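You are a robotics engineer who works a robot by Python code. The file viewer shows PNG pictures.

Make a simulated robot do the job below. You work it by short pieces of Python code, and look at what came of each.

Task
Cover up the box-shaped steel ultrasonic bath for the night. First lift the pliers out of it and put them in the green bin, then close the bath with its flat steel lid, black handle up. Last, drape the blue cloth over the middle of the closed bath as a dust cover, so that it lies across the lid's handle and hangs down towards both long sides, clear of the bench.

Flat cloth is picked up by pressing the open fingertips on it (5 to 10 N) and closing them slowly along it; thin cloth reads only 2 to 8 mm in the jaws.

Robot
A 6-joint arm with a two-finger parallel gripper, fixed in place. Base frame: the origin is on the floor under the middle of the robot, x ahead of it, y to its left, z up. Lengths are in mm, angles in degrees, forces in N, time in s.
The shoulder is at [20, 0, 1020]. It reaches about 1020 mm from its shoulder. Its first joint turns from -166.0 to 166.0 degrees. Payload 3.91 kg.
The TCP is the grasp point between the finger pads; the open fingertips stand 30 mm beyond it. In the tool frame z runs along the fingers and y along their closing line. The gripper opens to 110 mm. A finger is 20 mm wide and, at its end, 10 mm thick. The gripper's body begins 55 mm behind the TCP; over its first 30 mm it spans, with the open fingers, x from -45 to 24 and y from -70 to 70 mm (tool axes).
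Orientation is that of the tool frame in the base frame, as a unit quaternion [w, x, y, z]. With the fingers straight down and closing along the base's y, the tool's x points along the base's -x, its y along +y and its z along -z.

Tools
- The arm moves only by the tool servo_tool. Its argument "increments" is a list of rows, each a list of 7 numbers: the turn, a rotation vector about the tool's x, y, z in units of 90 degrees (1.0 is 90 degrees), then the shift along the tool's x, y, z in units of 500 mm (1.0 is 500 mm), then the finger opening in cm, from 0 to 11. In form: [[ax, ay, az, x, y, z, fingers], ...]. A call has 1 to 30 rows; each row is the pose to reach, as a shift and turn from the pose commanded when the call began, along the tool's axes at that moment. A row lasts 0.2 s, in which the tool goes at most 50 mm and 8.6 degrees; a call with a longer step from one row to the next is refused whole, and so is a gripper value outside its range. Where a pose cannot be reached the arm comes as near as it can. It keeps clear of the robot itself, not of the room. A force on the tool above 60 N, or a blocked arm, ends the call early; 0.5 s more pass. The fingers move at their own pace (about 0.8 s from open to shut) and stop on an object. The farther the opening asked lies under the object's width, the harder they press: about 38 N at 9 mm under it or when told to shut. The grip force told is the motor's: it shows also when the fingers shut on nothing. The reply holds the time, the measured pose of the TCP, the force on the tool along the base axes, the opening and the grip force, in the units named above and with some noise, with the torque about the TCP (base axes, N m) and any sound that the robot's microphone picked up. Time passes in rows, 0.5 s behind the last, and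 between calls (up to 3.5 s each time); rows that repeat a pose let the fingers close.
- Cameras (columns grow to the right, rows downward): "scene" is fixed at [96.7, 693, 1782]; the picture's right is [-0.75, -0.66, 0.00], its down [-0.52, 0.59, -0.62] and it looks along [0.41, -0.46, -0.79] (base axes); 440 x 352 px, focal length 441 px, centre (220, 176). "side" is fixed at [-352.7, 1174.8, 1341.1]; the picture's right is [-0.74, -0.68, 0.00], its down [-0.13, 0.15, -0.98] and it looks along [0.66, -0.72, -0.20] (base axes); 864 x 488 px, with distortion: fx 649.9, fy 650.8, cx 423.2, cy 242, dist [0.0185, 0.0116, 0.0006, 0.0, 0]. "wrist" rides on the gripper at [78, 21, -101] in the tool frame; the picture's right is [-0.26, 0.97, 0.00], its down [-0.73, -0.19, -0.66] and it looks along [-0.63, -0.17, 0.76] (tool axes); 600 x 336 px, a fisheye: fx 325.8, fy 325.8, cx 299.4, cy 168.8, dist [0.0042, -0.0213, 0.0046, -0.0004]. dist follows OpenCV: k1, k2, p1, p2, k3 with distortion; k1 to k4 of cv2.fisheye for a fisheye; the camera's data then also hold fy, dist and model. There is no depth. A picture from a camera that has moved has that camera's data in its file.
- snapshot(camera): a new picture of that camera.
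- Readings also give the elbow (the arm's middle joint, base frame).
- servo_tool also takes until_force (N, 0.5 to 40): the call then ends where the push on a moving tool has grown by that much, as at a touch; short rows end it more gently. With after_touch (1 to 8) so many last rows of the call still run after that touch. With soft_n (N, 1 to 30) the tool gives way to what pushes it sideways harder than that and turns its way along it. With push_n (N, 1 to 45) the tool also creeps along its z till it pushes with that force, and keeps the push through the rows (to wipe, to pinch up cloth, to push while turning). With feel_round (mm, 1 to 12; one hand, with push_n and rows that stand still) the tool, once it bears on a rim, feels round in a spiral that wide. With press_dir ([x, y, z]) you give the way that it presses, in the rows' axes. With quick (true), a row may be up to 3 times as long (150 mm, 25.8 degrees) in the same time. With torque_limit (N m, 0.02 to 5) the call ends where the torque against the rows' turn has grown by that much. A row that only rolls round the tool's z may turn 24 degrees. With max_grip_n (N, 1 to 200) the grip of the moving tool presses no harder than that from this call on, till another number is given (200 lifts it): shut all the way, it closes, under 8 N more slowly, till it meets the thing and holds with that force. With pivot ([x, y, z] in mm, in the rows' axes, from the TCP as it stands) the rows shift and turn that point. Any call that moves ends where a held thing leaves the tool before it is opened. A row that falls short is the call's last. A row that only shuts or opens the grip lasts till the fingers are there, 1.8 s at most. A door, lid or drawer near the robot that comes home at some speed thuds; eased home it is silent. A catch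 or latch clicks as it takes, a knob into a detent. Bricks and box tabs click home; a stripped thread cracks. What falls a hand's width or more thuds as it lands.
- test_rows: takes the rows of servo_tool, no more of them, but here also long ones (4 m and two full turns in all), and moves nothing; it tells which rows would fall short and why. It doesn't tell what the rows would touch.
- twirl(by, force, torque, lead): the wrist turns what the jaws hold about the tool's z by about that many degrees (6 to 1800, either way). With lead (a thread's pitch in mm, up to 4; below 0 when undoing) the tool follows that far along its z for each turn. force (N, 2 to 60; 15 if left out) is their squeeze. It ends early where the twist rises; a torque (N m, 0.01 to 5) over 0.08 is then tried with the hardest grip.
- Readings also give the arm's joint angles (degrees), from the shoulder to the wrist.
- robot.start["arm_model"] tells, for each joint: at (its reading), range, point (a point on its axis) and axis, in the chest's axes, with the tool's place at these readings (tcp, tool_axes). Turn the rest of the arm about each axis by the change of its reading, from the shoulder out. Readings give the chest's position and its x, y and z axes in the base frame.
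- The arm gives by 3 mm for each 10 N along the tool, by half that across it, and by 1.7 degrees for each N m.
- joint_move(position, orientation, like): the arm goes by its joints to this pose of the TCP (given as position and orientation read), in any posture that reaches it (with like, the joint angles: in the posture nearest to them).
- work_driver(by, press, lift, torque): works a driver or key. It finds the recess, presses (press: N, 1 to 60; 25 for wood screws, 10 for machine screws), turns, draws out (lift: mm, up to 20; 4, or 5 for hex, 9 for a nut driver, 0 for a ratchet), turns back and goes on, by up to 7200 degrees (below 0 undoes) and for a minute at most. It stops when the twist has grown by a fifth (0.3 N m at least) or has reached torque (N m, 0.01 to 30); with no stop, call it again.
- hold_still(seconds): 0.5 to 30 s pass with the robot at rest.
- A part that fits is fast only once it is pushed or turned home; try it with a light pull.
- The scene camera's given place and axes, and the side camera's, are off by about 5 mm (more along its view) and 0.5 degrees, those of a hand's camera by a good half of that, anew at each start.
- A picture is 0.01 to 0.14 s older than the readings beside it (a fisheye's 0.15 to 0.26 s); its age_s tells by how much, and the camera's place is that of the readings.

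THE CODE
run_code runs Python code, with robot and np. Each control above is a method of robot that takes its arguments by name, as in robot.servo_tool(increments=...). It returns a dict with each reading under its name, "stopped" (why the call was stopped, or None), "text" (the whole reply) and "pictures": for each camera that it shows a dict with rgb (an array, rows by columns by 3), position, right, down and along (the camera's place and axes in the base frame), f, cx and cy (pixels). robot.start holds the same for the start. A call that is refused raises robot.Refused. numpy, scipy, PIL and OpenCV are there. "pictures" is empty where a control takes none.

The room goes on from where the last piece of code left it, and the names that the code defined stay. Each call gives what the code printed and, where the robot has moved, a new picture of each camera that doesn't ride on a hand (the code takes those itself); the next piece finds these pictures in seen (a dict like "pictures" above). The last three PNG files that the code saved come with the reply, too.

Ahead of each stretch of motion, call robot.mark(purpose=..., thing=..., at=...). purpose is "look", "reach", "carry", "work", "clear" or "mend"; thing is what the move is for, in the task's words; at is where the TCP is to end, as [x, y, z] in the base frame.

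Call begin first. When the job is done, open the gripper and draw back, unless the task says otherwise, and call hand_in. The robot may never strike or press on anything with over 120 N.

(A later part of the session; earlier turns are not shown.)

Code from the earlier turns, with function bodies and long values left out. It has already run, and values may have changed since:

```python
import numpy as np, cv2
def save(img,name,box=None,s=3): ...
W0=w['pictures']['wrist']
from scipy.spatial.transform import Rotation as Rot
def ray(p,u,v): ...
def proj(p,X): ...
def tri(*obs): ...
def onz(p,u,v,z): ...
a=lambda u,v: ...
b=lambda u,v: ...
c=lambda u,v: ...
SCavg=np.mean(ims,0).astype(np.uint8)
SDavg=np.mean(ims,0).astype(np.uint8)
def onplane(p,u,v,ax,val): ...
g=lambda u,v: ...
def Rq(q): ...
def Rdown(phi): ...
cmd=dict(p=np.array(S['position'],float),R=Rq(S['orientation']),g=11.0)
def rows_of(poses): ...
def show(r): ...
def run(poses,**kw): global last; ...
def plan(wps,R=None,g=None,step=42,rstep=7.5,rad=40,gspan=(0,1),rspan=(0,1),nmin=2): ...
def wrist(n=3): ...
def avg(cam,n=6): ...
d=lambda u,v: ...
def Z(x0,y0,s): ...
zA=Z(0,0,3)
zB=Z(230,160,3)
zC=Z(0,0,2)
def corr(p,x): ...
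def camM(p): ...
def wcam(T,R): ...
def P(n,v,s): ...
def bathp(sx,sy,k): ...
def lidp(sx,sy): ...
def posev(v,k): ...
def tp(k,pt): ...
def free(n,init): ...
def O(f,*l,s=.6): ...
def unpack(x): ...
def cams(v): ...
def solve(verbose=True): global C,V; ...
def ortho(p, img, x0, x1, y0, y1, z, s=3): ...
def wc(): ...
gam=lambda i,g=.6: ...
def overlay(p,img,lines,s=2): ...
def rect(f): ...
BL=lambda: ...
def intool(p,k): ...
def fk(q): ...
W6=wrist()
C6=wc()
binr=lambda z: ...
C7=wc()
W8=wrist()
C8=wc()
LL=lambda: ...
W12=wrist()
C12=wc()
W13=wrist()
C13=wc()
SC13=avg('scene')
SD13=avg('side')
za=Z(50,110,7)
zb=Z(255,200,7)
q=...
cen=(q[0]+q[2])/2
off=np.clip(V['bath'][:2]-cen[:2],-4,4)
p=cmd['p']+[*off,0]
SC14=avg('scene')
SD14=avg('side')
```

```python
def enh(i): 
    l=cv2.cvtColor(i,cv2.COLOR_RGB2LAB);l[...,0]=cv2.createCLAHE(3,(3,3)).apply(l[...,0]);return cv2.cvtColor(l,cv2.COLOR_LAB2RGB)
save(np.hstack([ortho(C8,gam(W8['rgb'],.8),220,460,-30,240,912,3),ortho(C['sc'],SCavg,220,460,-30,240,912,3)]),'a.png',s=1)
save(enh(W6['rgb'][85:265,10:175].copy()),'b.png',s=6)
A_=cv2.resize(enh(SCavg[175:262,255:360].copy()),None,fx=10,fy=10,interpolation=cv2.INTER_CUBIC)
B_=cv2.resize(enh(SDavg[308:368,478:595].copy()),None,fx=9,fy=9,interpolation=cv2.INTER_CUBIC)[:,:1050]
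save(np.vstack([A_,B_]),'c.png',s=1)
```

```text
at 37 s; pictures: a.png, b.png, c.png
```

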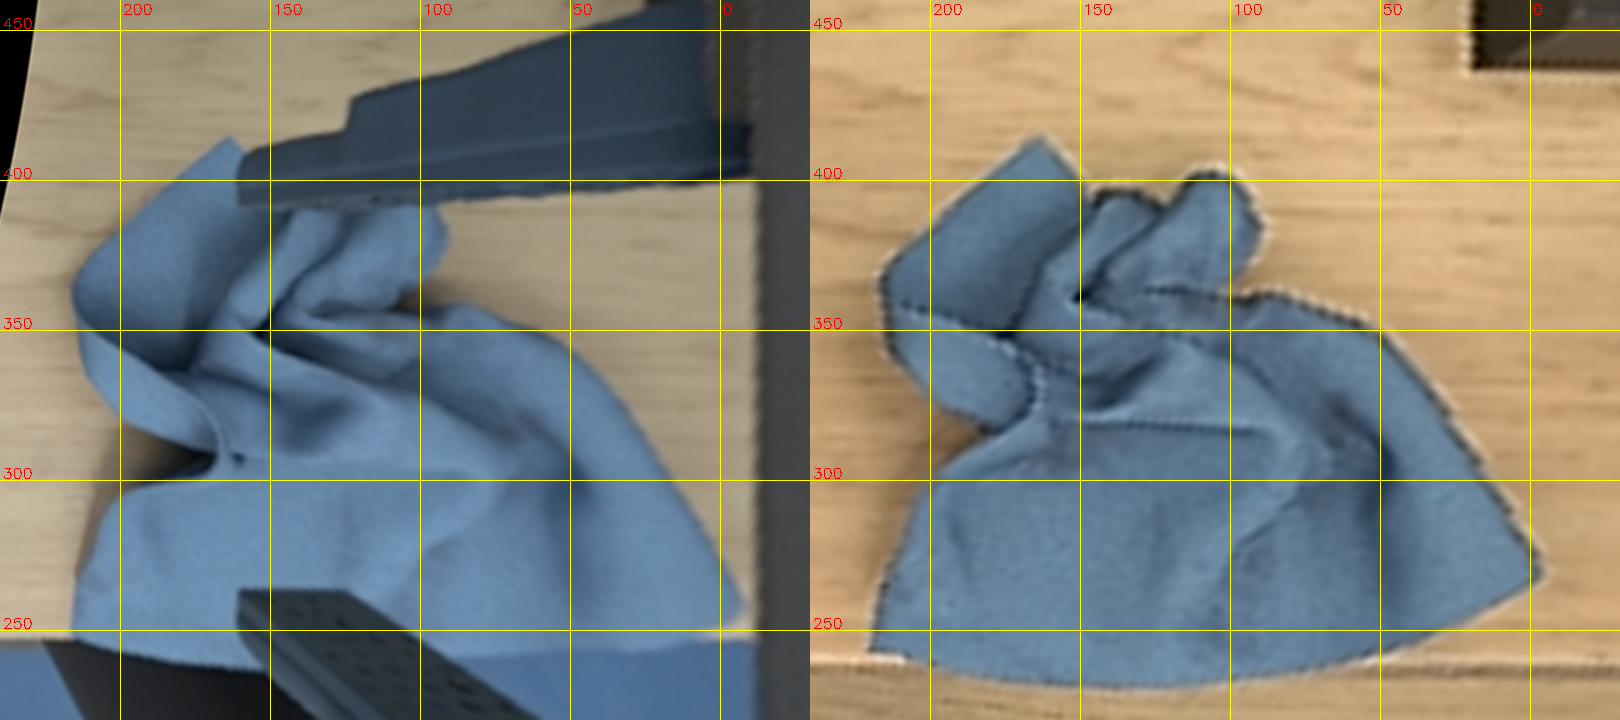

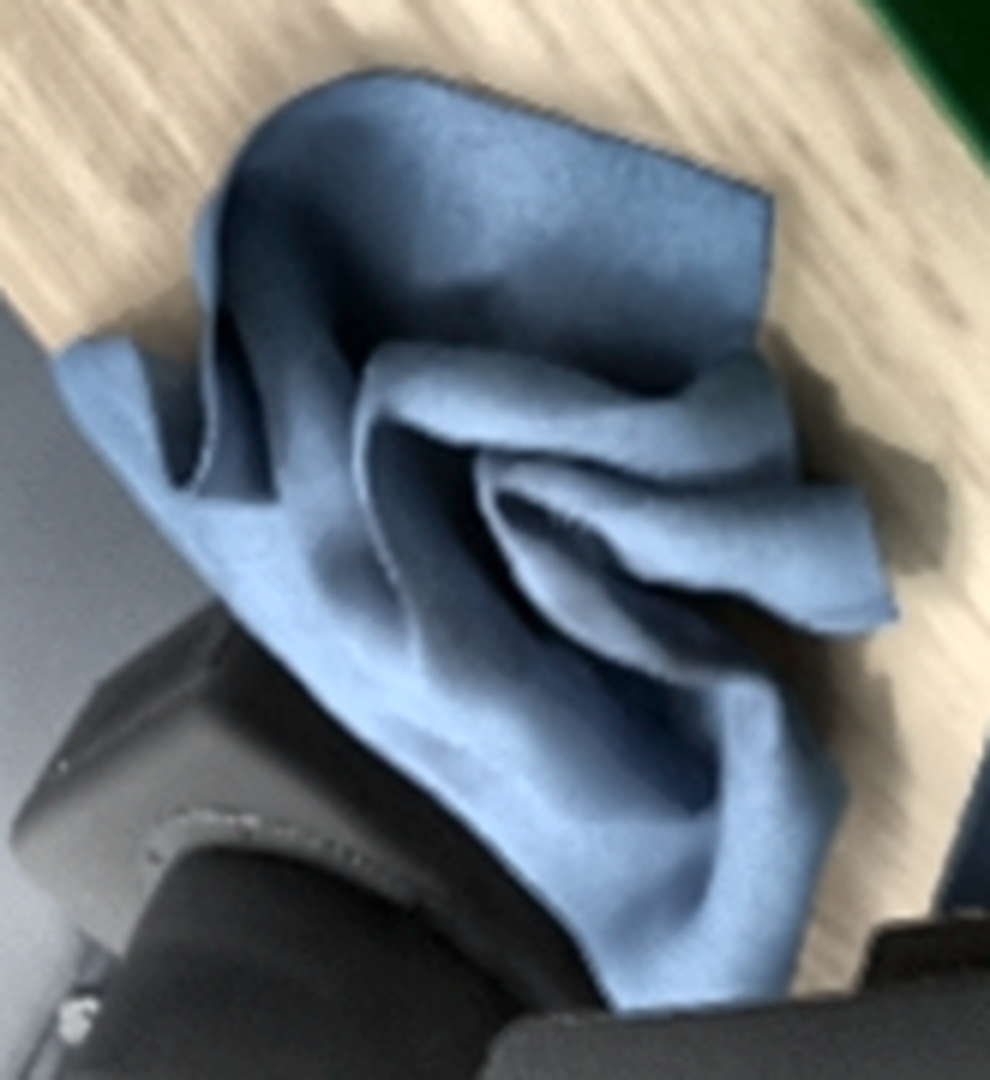

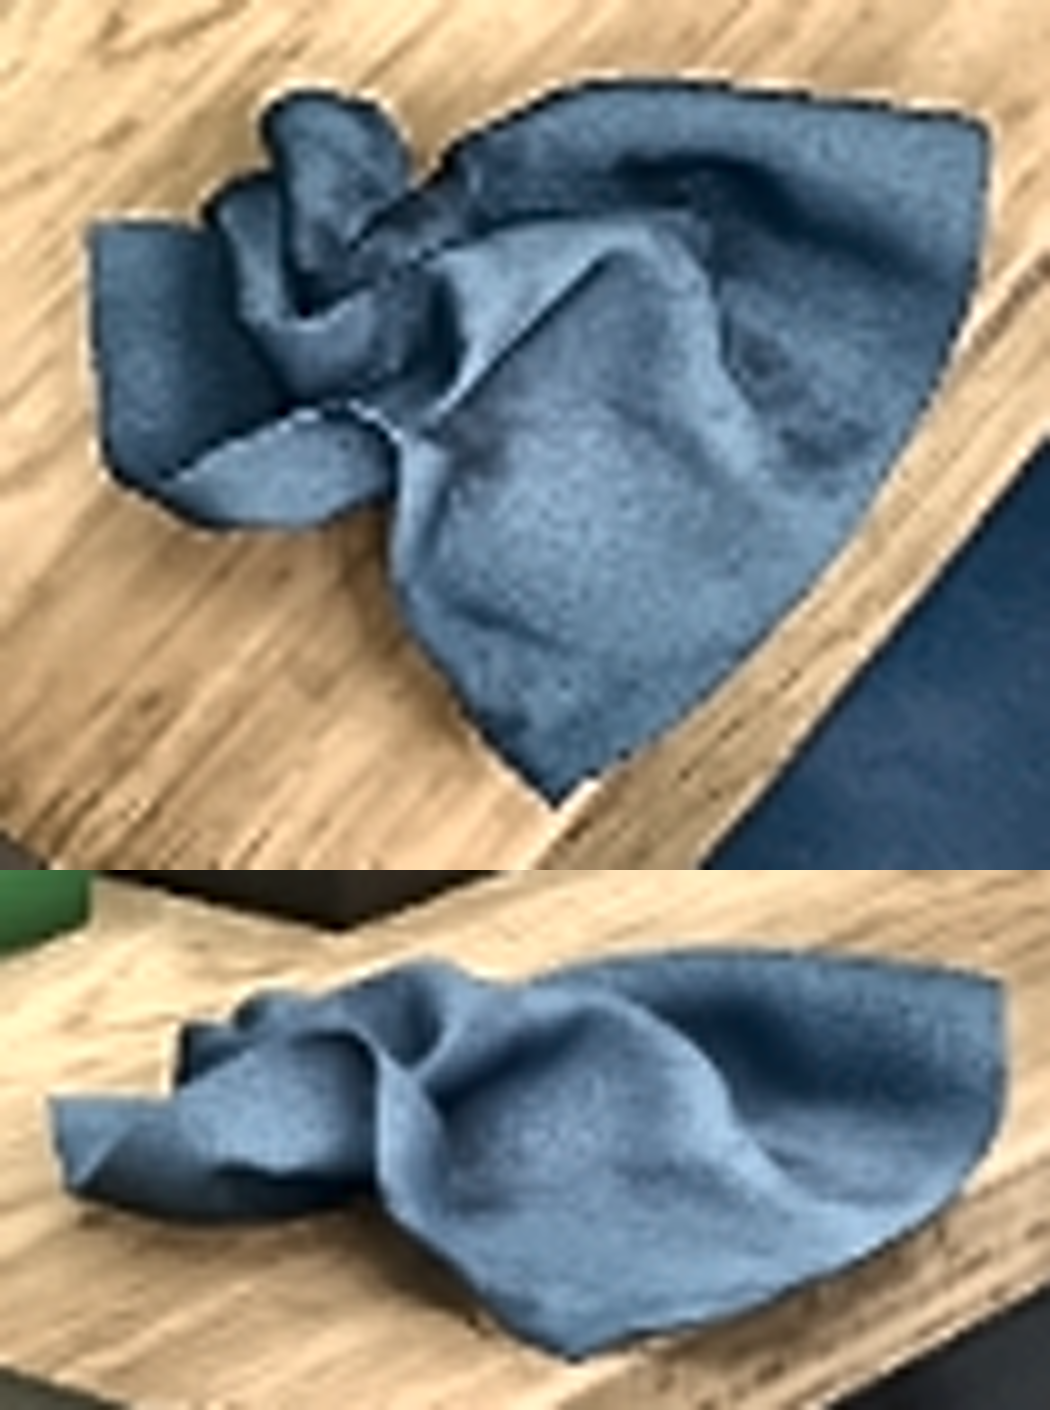

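```python
zs=Z(255,175,10);zd=lambda u,v:Z(478,308,9)(u,v-870);zw=Z(10,85,6)
print('B',tri((C['sc'],*zs(990,122)),(C['sd'],*zd(1005,982)),(C8,*zC(533,468)),(C[0],*zC(292,272))))
print('A',tri((C['sc'],*zs(555,808)),(C['sd'],*zd(575,1362)),(C8,*zC(351,150))))
print('C',tri((C['sc'],*zs(88,220)),(C['sd'],*zd(48,1098)),(C8,*zC(760,160)),(C6,*zw(772,198))))
print('D',tri((C6,*zw(897,620)),(C7,*zC(243,507))),tri((C6,*zw(862,487)),(C7,*zC(235,486))))
def curve(p1,c1,p2,c2):
    c2=np.array(c2,float);t=np.linspace(0,len(c2)-1,120);c2=np.stack([np.interp(t,range(len(c2)),c2[:,k]) for k in(0,1)],1)
    for u in c1:
        print(min([tri((p1,*u),(p2,*v)) for v in c2],key=lambda r:r[1][0]))
print('edge B->D');curve(C8,[zC(*u) for u in[(555,454),(580,436),(610,415),(640,391),(657,368)]],C['sd'],[zd(*u) for u in[(1005,982),(900,962),(800,950),(700,948),(620,955),(540,975)]])
print('edge B->A');curve(C['sc'],[zs(*u) for u in[(988,200),(975,300),(930,410),(870,510),(790,620),(690,715)]],C['sd'],[zd(*u) for u in[(1005,982),(1005,1060),(1000,1125),(965,1180),(900,1230),(820,1280),(740,1318),(650,1338),(575,1362)]])
print('bench edge',[onz(C8,*zC(*u),900) for u in[(282,0),(340,135),(520,470)]])
print('wall',tri((C['sc'],*zA(165,295)),(C['sd'],*zB(90,226))),tri((C['sc'],*zA(135,207)),(C['sd'],*zB(84,113))),'plug',tri((C['sc'],*zA(207,237)),(C['sd'],*zB(148,167))))
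save(enh(W8['rgb'][130:250,200:360].copy()),'a.png',s=6)
save(enh(W0['rgb'][80:185,135:270].copy()),'b.png',s=7)
```

```text
B (array([263.9,   7. , 924.8]), [1.9, 1.1, 1.1, 1.1])
A (array([244.1, 213.3, 900.2]), [1.0, 1.3, 2.1])
C (array([419.6, 156.5, 898.7]), [1.3, 1.2, 2.5, 1.3])
D (array([382.4,  87.5, 899.9]), [4.5, 4.5]) (array([410. , 115.1, 912.1]), [0.1, 0.1])
edge B->D
(array([280.3,  18.9, 927.1]), [0.1, 0.1])
(array([299.6,  34.2, 930.1]), [0.0, 0.0])
(array([319.2,  45.3, 929.1]), [0.1, 0.1])
(array([337.7,  55.2, 925.3]), [0.1, 0.1])
(array([349.1,  65.4, 921.3]), [0.1, 0.1])
edge B->A
(array([253.7,  24.9, 924.1]), [0.1, 0.1])
(array([242.9,  44.7, 914.4]), [0.0, 0.0])
(array([237. ,  69.3, 901.3]), [0.1, 0.1])
(array([233.1, 101.4, 900.3]), [0.1, 0.1])
(array([231.7, 138. , 899. ]), [0.1, 0.1])
(array([235.5, 173. , 898. ]), [0.1, 0.1])
bench edge [array([241.8, 288. , 900. ]), array([240.3, 220.4, 900. ]), array([241.4, -23.7, 900. ])]
wall (array([ 894.9,  361.9, 1074.5]), [1.2, 1.2]) (array([ 894.3,  360.3, 1159.3]), [2.5, 2.5]) plug (array([ 876.7,  321. , 1116.3]), [0.6, 0.6])
at 37 s; pictures: a.png, b.png
```

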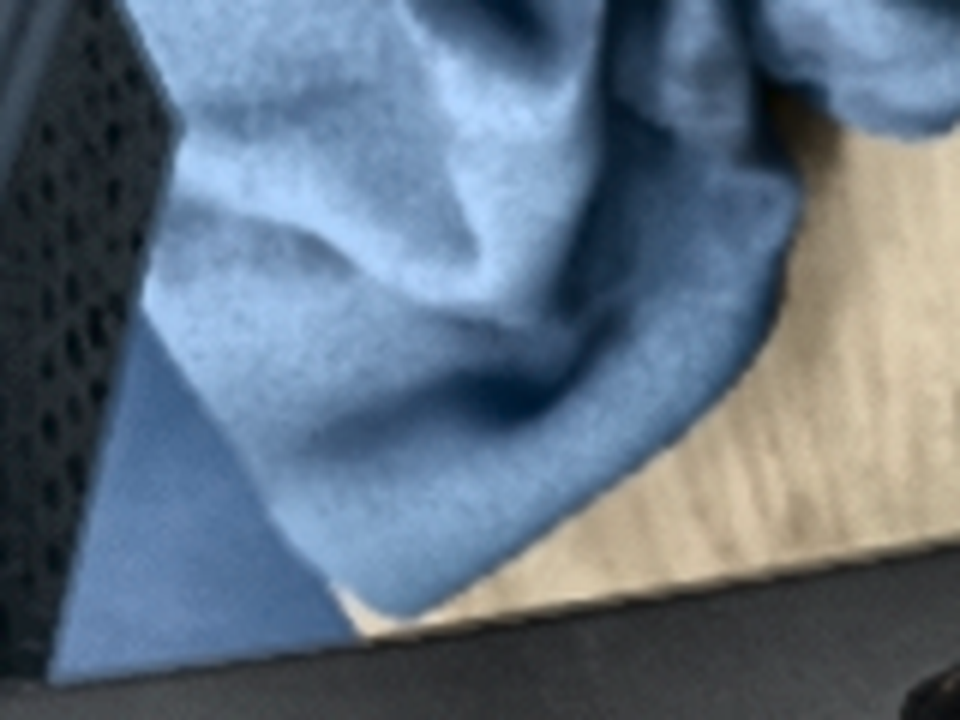

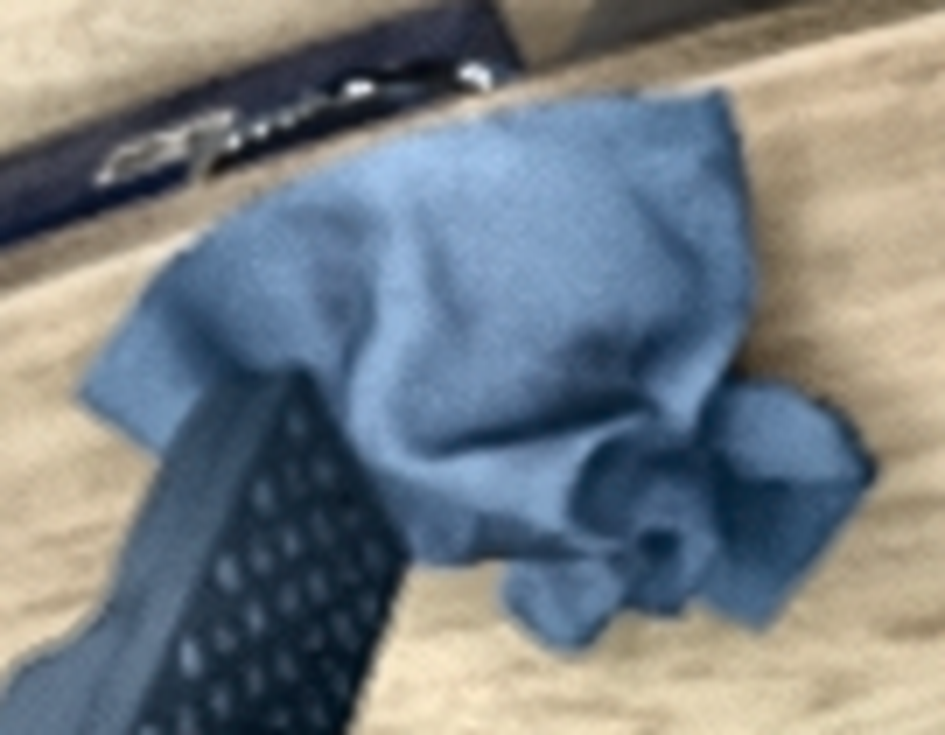

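```python
cmd['p']=np.array([544.1,401.8,1120.]);cmd['R']=Rdown(90)
robot.mark(purpose='clear',thing='lid',at=[544,402,1170])
p0=cmd['p']-[0,0,1]
run([(p0,cmd['R'],3.5)]*3)
ps=plan([(544,402,1175),(400,205,1160),(270,32,1040),(270,32,995)],R=Rdown(175),g=6.8,gspan=(.2,.8),rspan=(.12,.9),rad=40,step=40)
t=robot.test_rows(increments=rows_of(ps+[(np.array([270,32,932.]),Rdown(175),6.8)]))['text'];print(len(ps),t)
if 'every row' in t:
    robot.mark(purpose='reach',thing='blue cloth',at=[270,32,934])
    run(ps)
    W15=wrist();C15=wc();save(overlay(C15,gam(W15['rgb'],.8),[([264,7,925],[300,34,930]),([264,7,925],[243,45,914])]),'c.png',s=1)
    SC15=avg('scene');SD15=avg('side');save(SD15,'b.png',(255,200,445,300),s=7)
```

```text
{'stopped': None, 'time': 38.7, 'position': [543.5, 401.0, 1118.9], 'orientation': [0.0, 0.707, 0.707, 0.0], 'ft_force': [-0.5, -0.6, 0.0], 'moment': [0.01, -0.01, -0.05], 'finger_gap': 34.9, 'grip_force': 0.0, 'joint angles': [-37.5, 42.1, 0.0, 47.6, -0.1, 90.3, 127.5]}
['mean force: [0.2, 0.1, 0.02]', "joints allow a turn about the tool's z of: [40.0, -300.0]"]
17 would fall short: row 14, 15, 16, 17, 18 (row 14: the arm would meet the robot's body; short by 29.0 mm and 5.0 degrees; another posture of the arm reaches the last pose)
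at 39 s; pictures: scene, side
```

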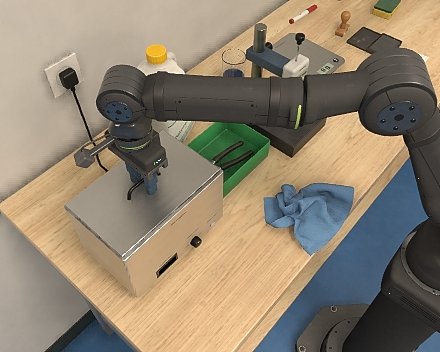

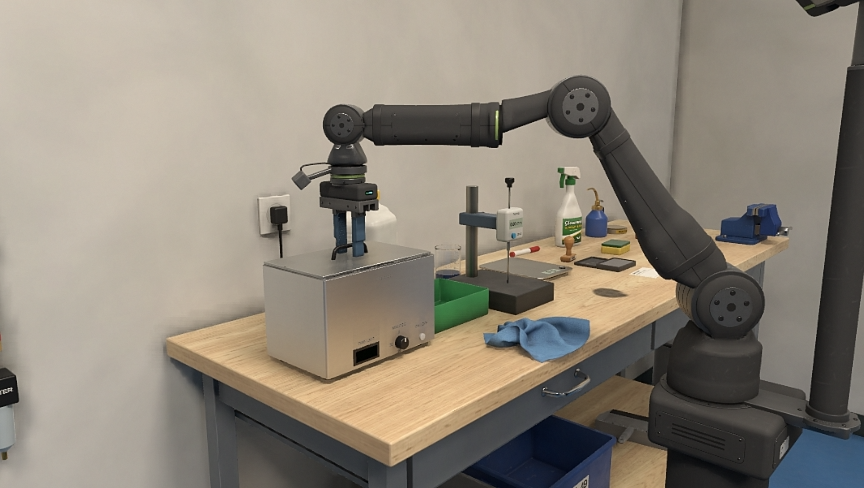

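```python
def tilt(R,az,deg):
    "lean the hand's body toward azimuth az"
    a_=np.radians(az);return Rot.from_rotvec(np.array([-np.sin(a_),np.cos(a_),0])*deg,degrees=True)*R
def tryp(tip,R):
    tcp=np.array(tip)-R.apply([0,0,30])
    ps=plan([(544,402,1175),(400,205,1160),tcp+[0,0,110],tcp],R=R,rspan=(.12,.8),rad=40,step=48,rstep=8.5)
    return len(ps),robot.test_rows(increments=rows_of(ps))['text'][:170]
for name,tip,R in[('B20',(272,34,902),Rdown(20)),('B30',(275,34,902),Rdown(30)),('B175t10',(270,32,902),tilt(Rdown(175),0,10)),('B175t20',(270,32,902),tilt(Rdown(175),0,20)),('B90',(270,32,902),Rdown(85)),
   ('A45',(268,190,902),Rdown(45)),('A135',(268,190,902),Rdown(135)),('A225',(268,190,902),Rdown(225)),('C90',(395,162,902),Rdown(90)),('C180',(390,162,902),Rdown(180)),('mid180',(255,115,902),Rdown(180)),('mid90',(255,115,902),Rdown(90))]:
    print(name,tryp(tip,R))
```

```text
B20 (16, "would fall short: row 12, 13, 14 (row 12: the arm would meet the robot's body; short by 28.0 mm and 5.0 degrees; another posture of the arm reaches the last pose)")
B30 (16, "would fall short: row 12, 13 (row 12: the arm would meet the robot's body; short by 23.0 mm and 3.0 degrees; another posture of the arm reaches the last pose)")
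B175t10 (17, 'every row is in reach')
B175t20 (18, 'every row is in reach')
B90 (16, "would fall short: row 12, 13, 14 (row 12: the arm would meet the robot's body; short by 32.0 mm and 0.0 degrees; another posture of the arm reaches the last pose)")
A45 (14, 'every row is in reach')
A135 (14, 'every row is in reach')
A225 (26, 'every row is in reach')
C90 (13, 'every row is in reach')
C180 (18, 'every row is in reach')
mid180 (18, "would fall short: row 14 (row 14: the arm would meet the robot's body; short by 21.0 mm and 4.0 degrees; another posture of the arm reaches the last pose)")
mid90 (15, "would fall short: row 12 (row 12: the arm would meet the robot's body; short by 42.0 mm and 0.0 degrees; another posture of the arm reaches the last pose)")
at 39 s; pictures: scene, side
```

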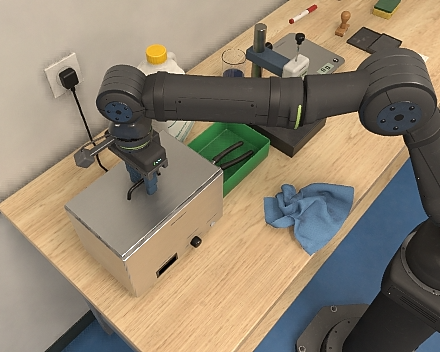

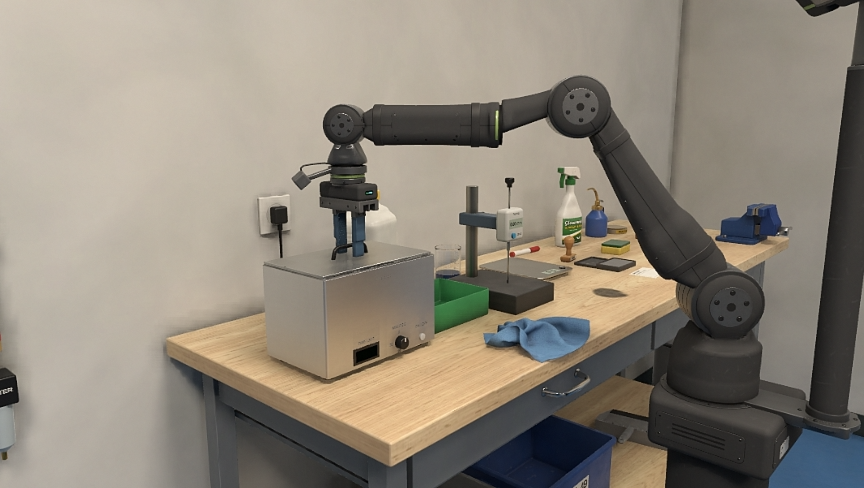

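```python
Rg=tilt(Rdown(175),-5,6)
tipg=np.array([270,32,902.]);tcpg=tipg-Rg.apply([0,0,30])
ps=plan([(544,402,1175),(400,205,1150),tcpg+[12,12,75],tcpg+[0,0,45]],R=Rg,g=6.8,gspan=(.2,.8),rspan=(.12,.92),rad=40,step=40)
t=robot.test_rows(increments=rows_of(ps+[(tcpg,Rg,6.8)]))['text'];print(len(ps),t)
if 'every row' in t:
    robot.mark(purpose='reach',thing='blue cloth',at=[float(x) for x in tcpg.round()])
    run(ps)
    W15=wrist();C15=wc()
    foot=lambda tip,R,g:sum([rect(lambda a_,b_:tip+R.apply([10*a_,s_*(g/2+5)+5*b_,0])) for s_ in(1,-1)],[])
    save(overlay(C15,gam(W15['rgb'],.8),[([264,7,925],[300,34,930]),([264,7,925],[243,45,914])]+foot(tipg,Rg,68)),'c.png',s=1)
    SC15=avg('scene');SD15=avg('side');save(SD15,'b.png',(255,200,445,300),s=7)
```

```text
17 every row is in reach
{'stopped': None, 'time': 42.5, 'position': [273.1, 28.9, 976.4], 'orientation': [-0.052, 0.044, 0.998, 0.002], 'ft_force': [-0.8, -0.1, -0.1], 'moment': [0.01, -0.01, 0.01], 'finger_gap': 67.9, 'grip_force': 0.0, 'joint angles': [-5.6, 0.1, 0.0, 126.0, 1.4, 59.7, 10.0]}
["joints allow a turn about the tool's z of: [160.0, -180.0]"]
at 43 s; pictures: scene, side, c.png, b.png
```

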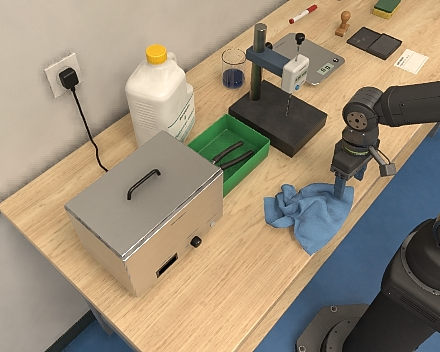

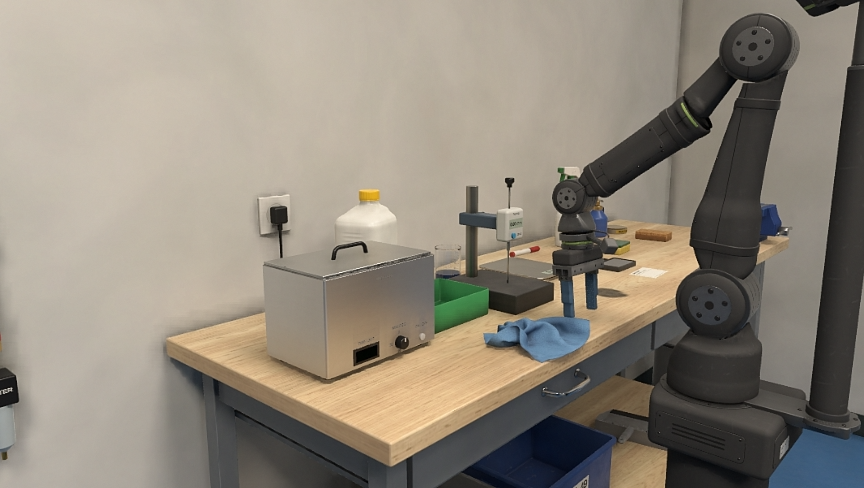

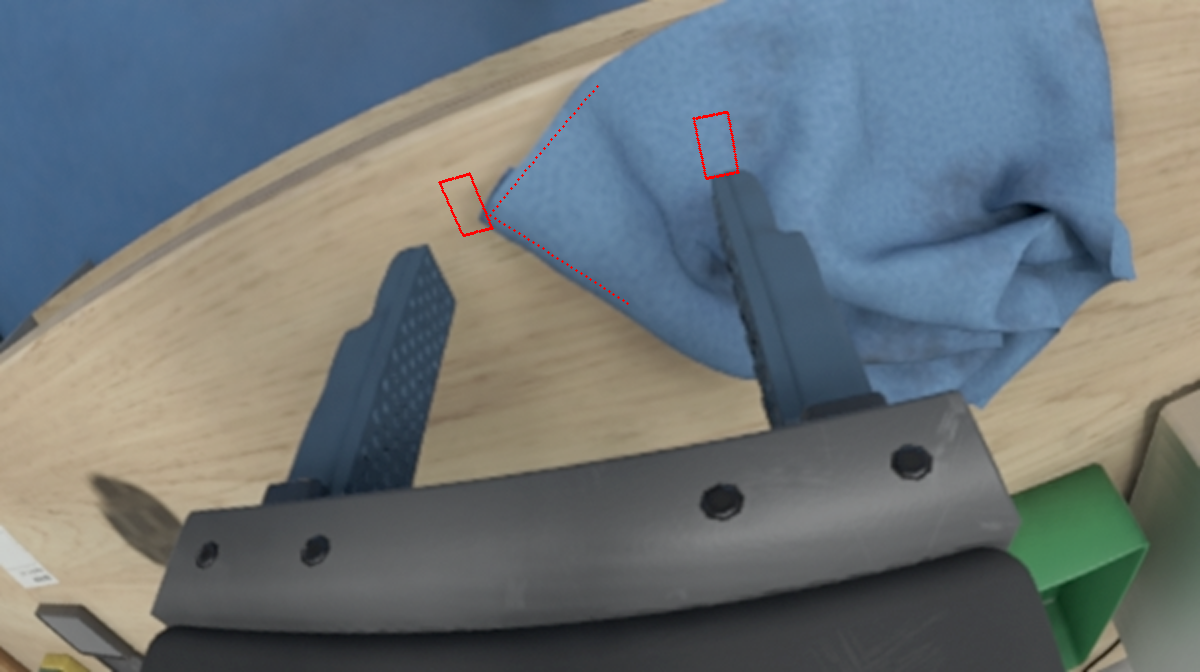

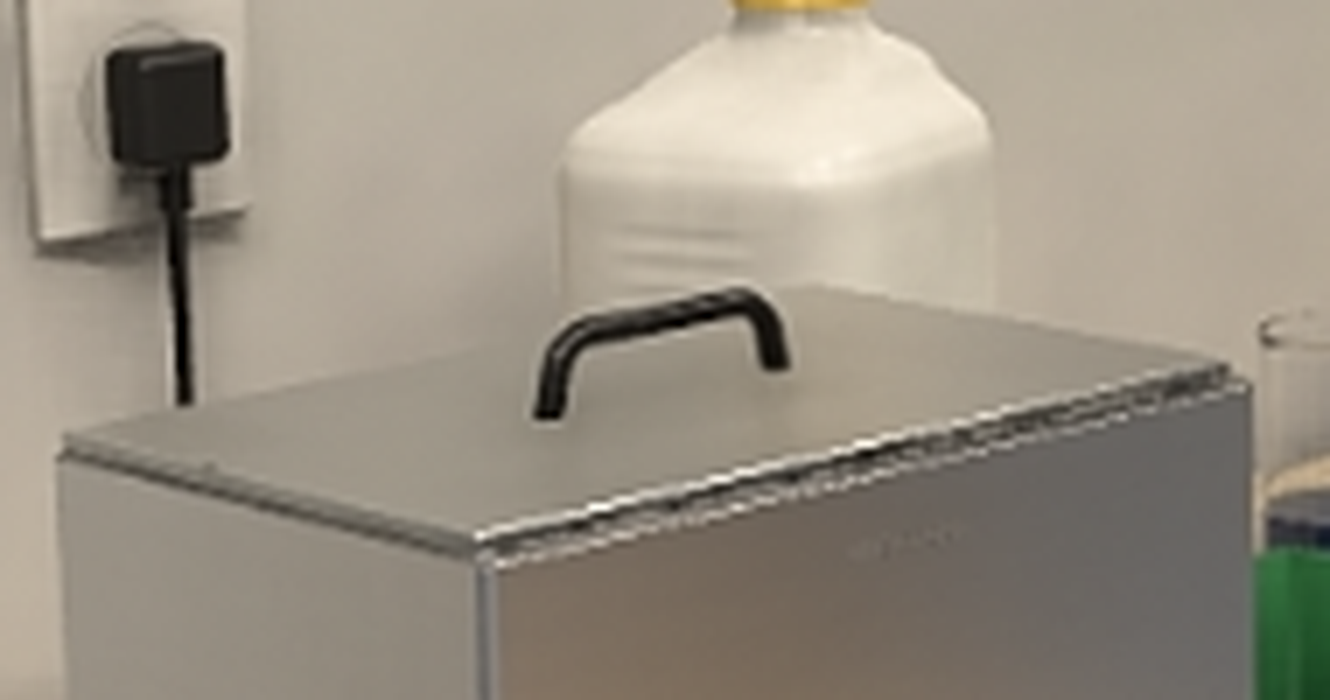

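```python
W15=wrist(8)
save(enh(W15['rgb'][20:200,220:400].copy()),'a.png',s=6)
save(enh(W15['rgb'][60:220,420:580].copy()),'b.png',s=6)
print(tri((C15,*zC(479,217)),(C['sd'],*zd(1005,982)),(C8,*zC(533,468))),[onz(C15,*zC(510,167),z) for z in(900,910,920)])
```

```text
(array([263.4,   4.8, 923.8]), [1.4, 1.1, 1.4]) [array([260.6,  10.6, 900. ]), array([257.6,  13.4, 910. ]), array([254.7,  16.2, 920. ])]
at 43 s; pictures: a.png, b.png
```

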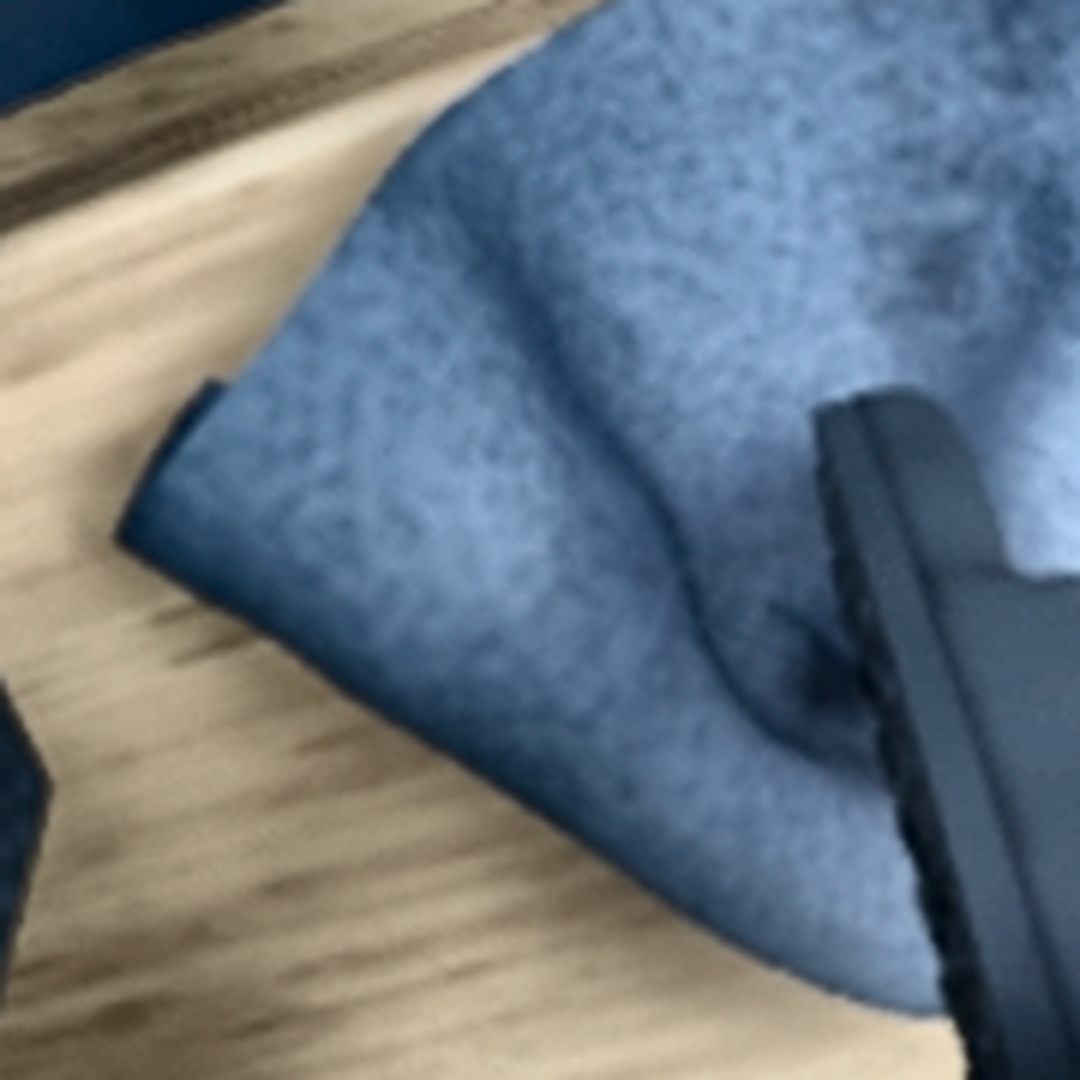

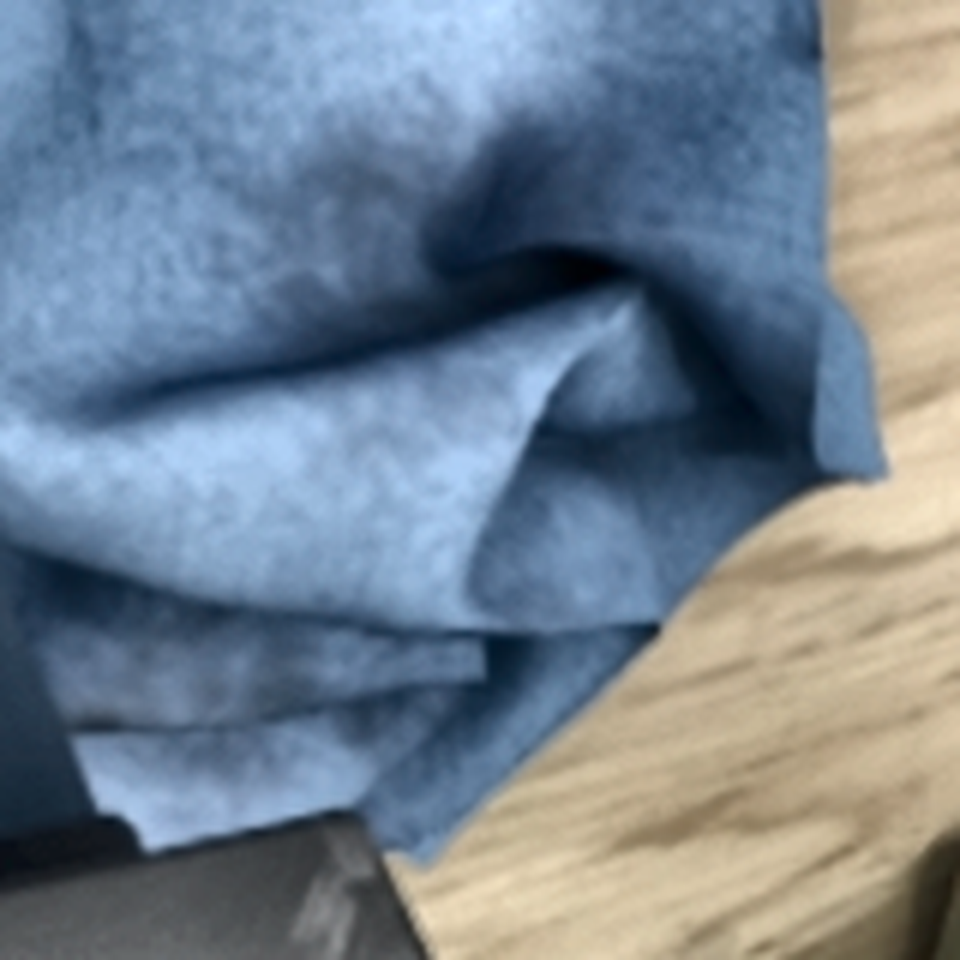

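```python
p=tcpg+[-1,0,0]
r=run([(p+[0,0,dz],Rg,6.8) for dz in(38,28,18,10,5,2,0)],until_force=4)
p=cmd['p'].copy();cmd['R']=Rg
r=run([(p,Rg,g_) for g_ in(6,5,4,3,2,1.2,0,0,0)],max_grip_n=60)
W16=wrist();save(gam(W16['rgb'],.8),'c.png',s=2)
SD16=avg('side');save(SD16,'b.png',(470,260,640,375),s=7)
```

```text
{'stopped': "stopped in row 7: the force on the tool changed by as much as was asked; the commanded pose now lies on the row's line, as far along as the tool got", 'time': 45.4, 'position': [273.1, 30.7, 931.9], 'orientation': [-0.051, 0.045, 0.998, 0.002], 'ft_force': [-0.5, -0.5, 1.6], 'moment': [0.02, -0.01, -0.01], 'finger_gap': 67.9, 'grip_force': 0.0, 'joint angles': [-6.0, 6.0, 0.0, 129.1, 1.6, 50.7, 10.2]}
["joints allow a turn about the tool's z of: [160.0, -180.0]", "stopped in row 7: the force on the tool changed by as much as was asked; the commanded pose now lies on the row's line, as far along as the tool got"]
{'stopped': None, 'time': 53.5, 'position': [273.1, 30.7, 932.3], 'orientation': [-0.052, 0.044, 0.998, 0.004], 'ft_force': [0.7, 0.0, 0.5], 'moment': [0.04, 0.02, 0.0], 'finger_gap': 2.9, 'grip_force': 9.7, 'joint angles': [-6.0, 5.9, 0.0, 129.1, 1.6, 50.8, 10.0]}
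['mean force: [0.04, 0.03, 0.4]', "joints allow a turn about the tool's z of: [160.0, -180.0]"]
at 54 s; pictures: scene, side, c.png, b.png
```

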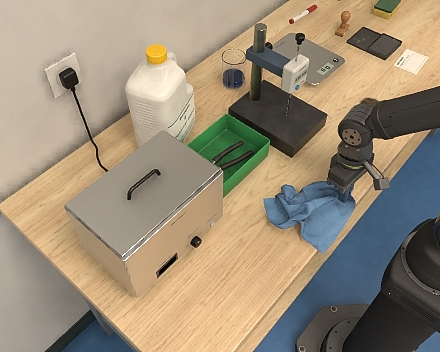

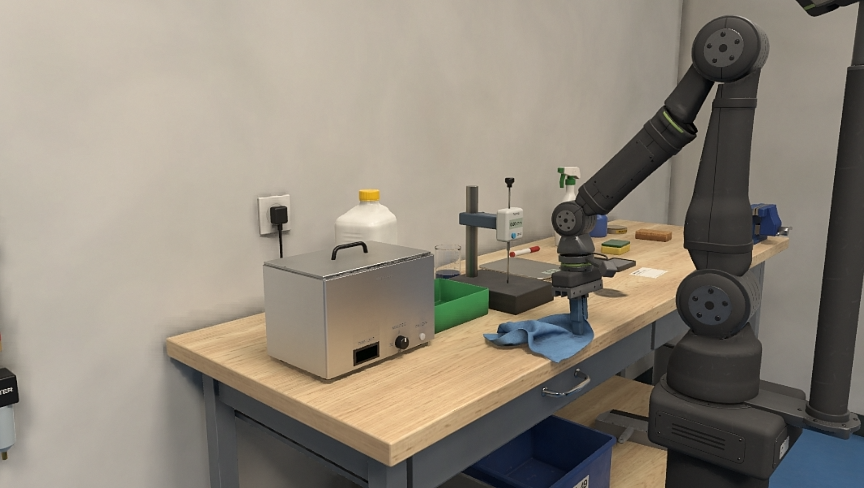

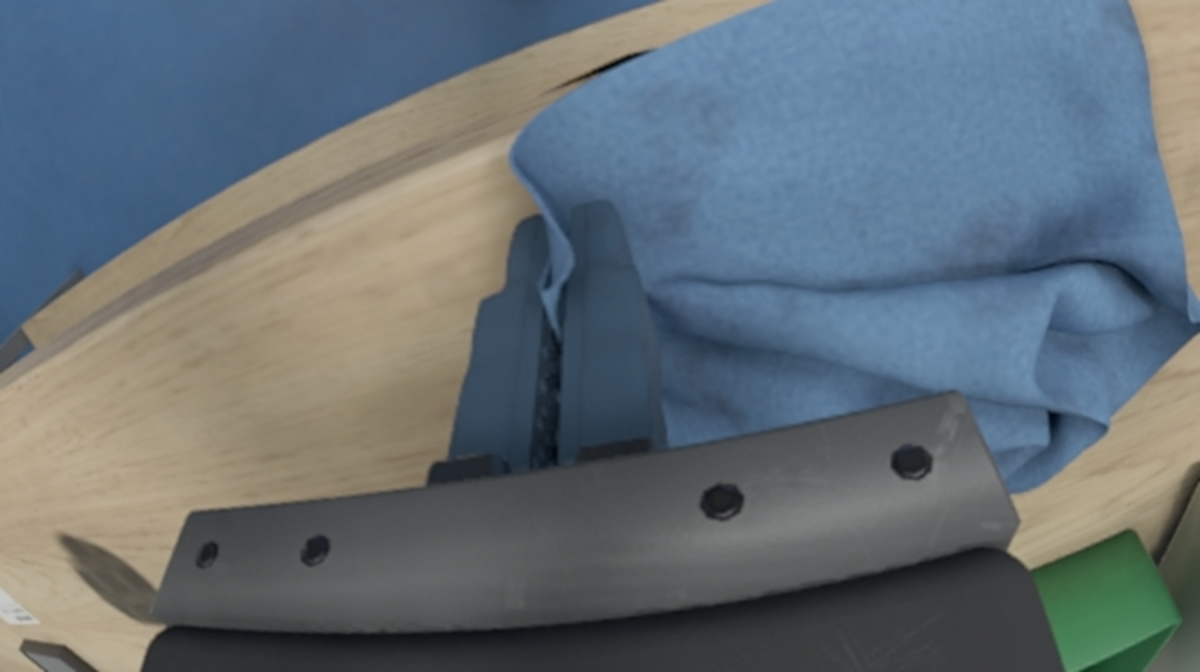

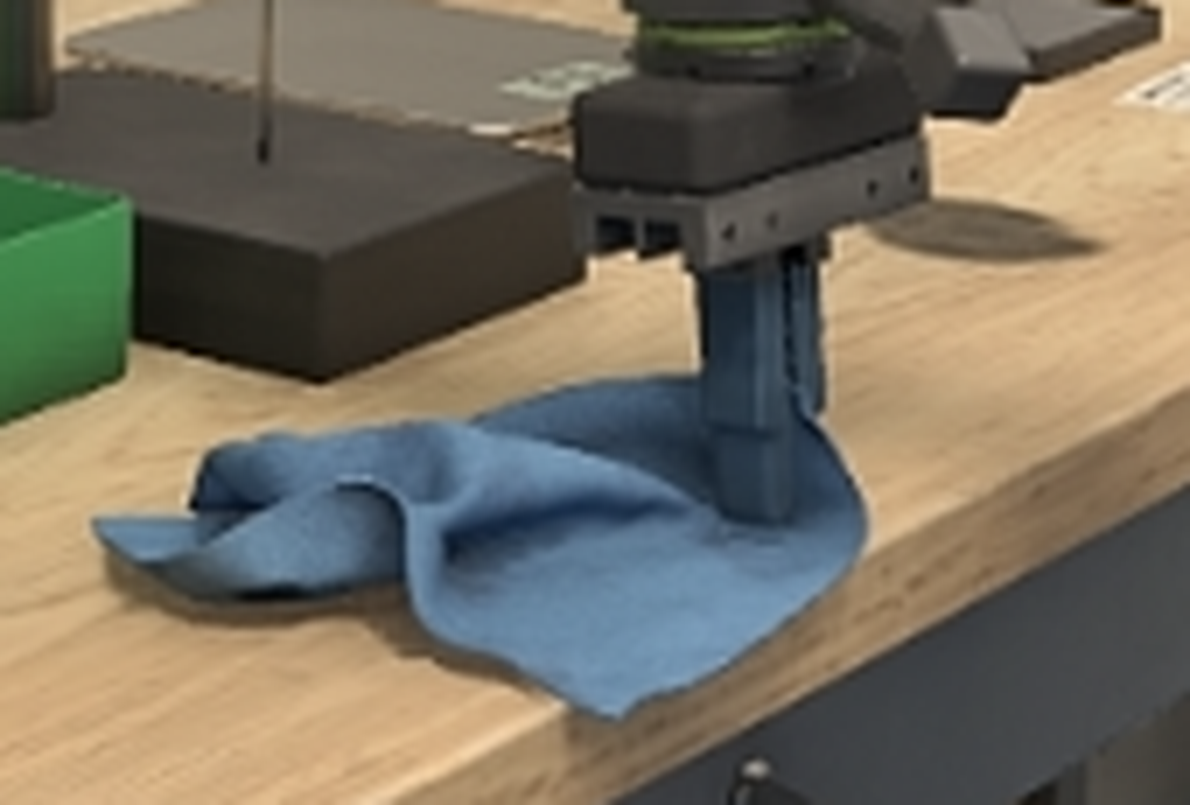

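```python
ps=plan([(285,45,985),(345,140,1130),(350,230,1320)],R=Rdown(135),rspan=(.1,1),rad=60,step=30)
t=robot.test_rows(increments=rows_of(ps))['text'];print(len(ps),t)
if 'every row' in t:
    robot.mark(purpose='carry',thing='blue cloth',at=[350,230,1320])
    run(ps)
    W17=wrist();C17=wc();save(gam(W17['rgb'],.8),'c.png',s=2)
    SC17=avg('scene');SD17=avg('side');save(SD17,'b.png',(400,100,580,360),s=4);save(SC17,'a.png',(160,30,380,280),s=4)
```

```text
17 every row is in reach
{'stopped': None, 'time': 57.3, 'position': [349.5, 229.2, 1320.5], 'orientation': [-0.001, 0.381, 0.925, -0.001], 'ft_force': [0.0, 0.6, 0.2], 'moment': [0.01, 0.04, 0.01], 'finger_gap': 2.9, 'grip_force': 9.2, 'joint angles': [-34.9, 5.4, 0.0, 68.3, 0.1, 106.5, 79.7]}
["joints allow a turn about the tool's z of: [90.0, -250.0]"]
at 61 s; pictures: scene, side, c.png, b.png, a.png
```

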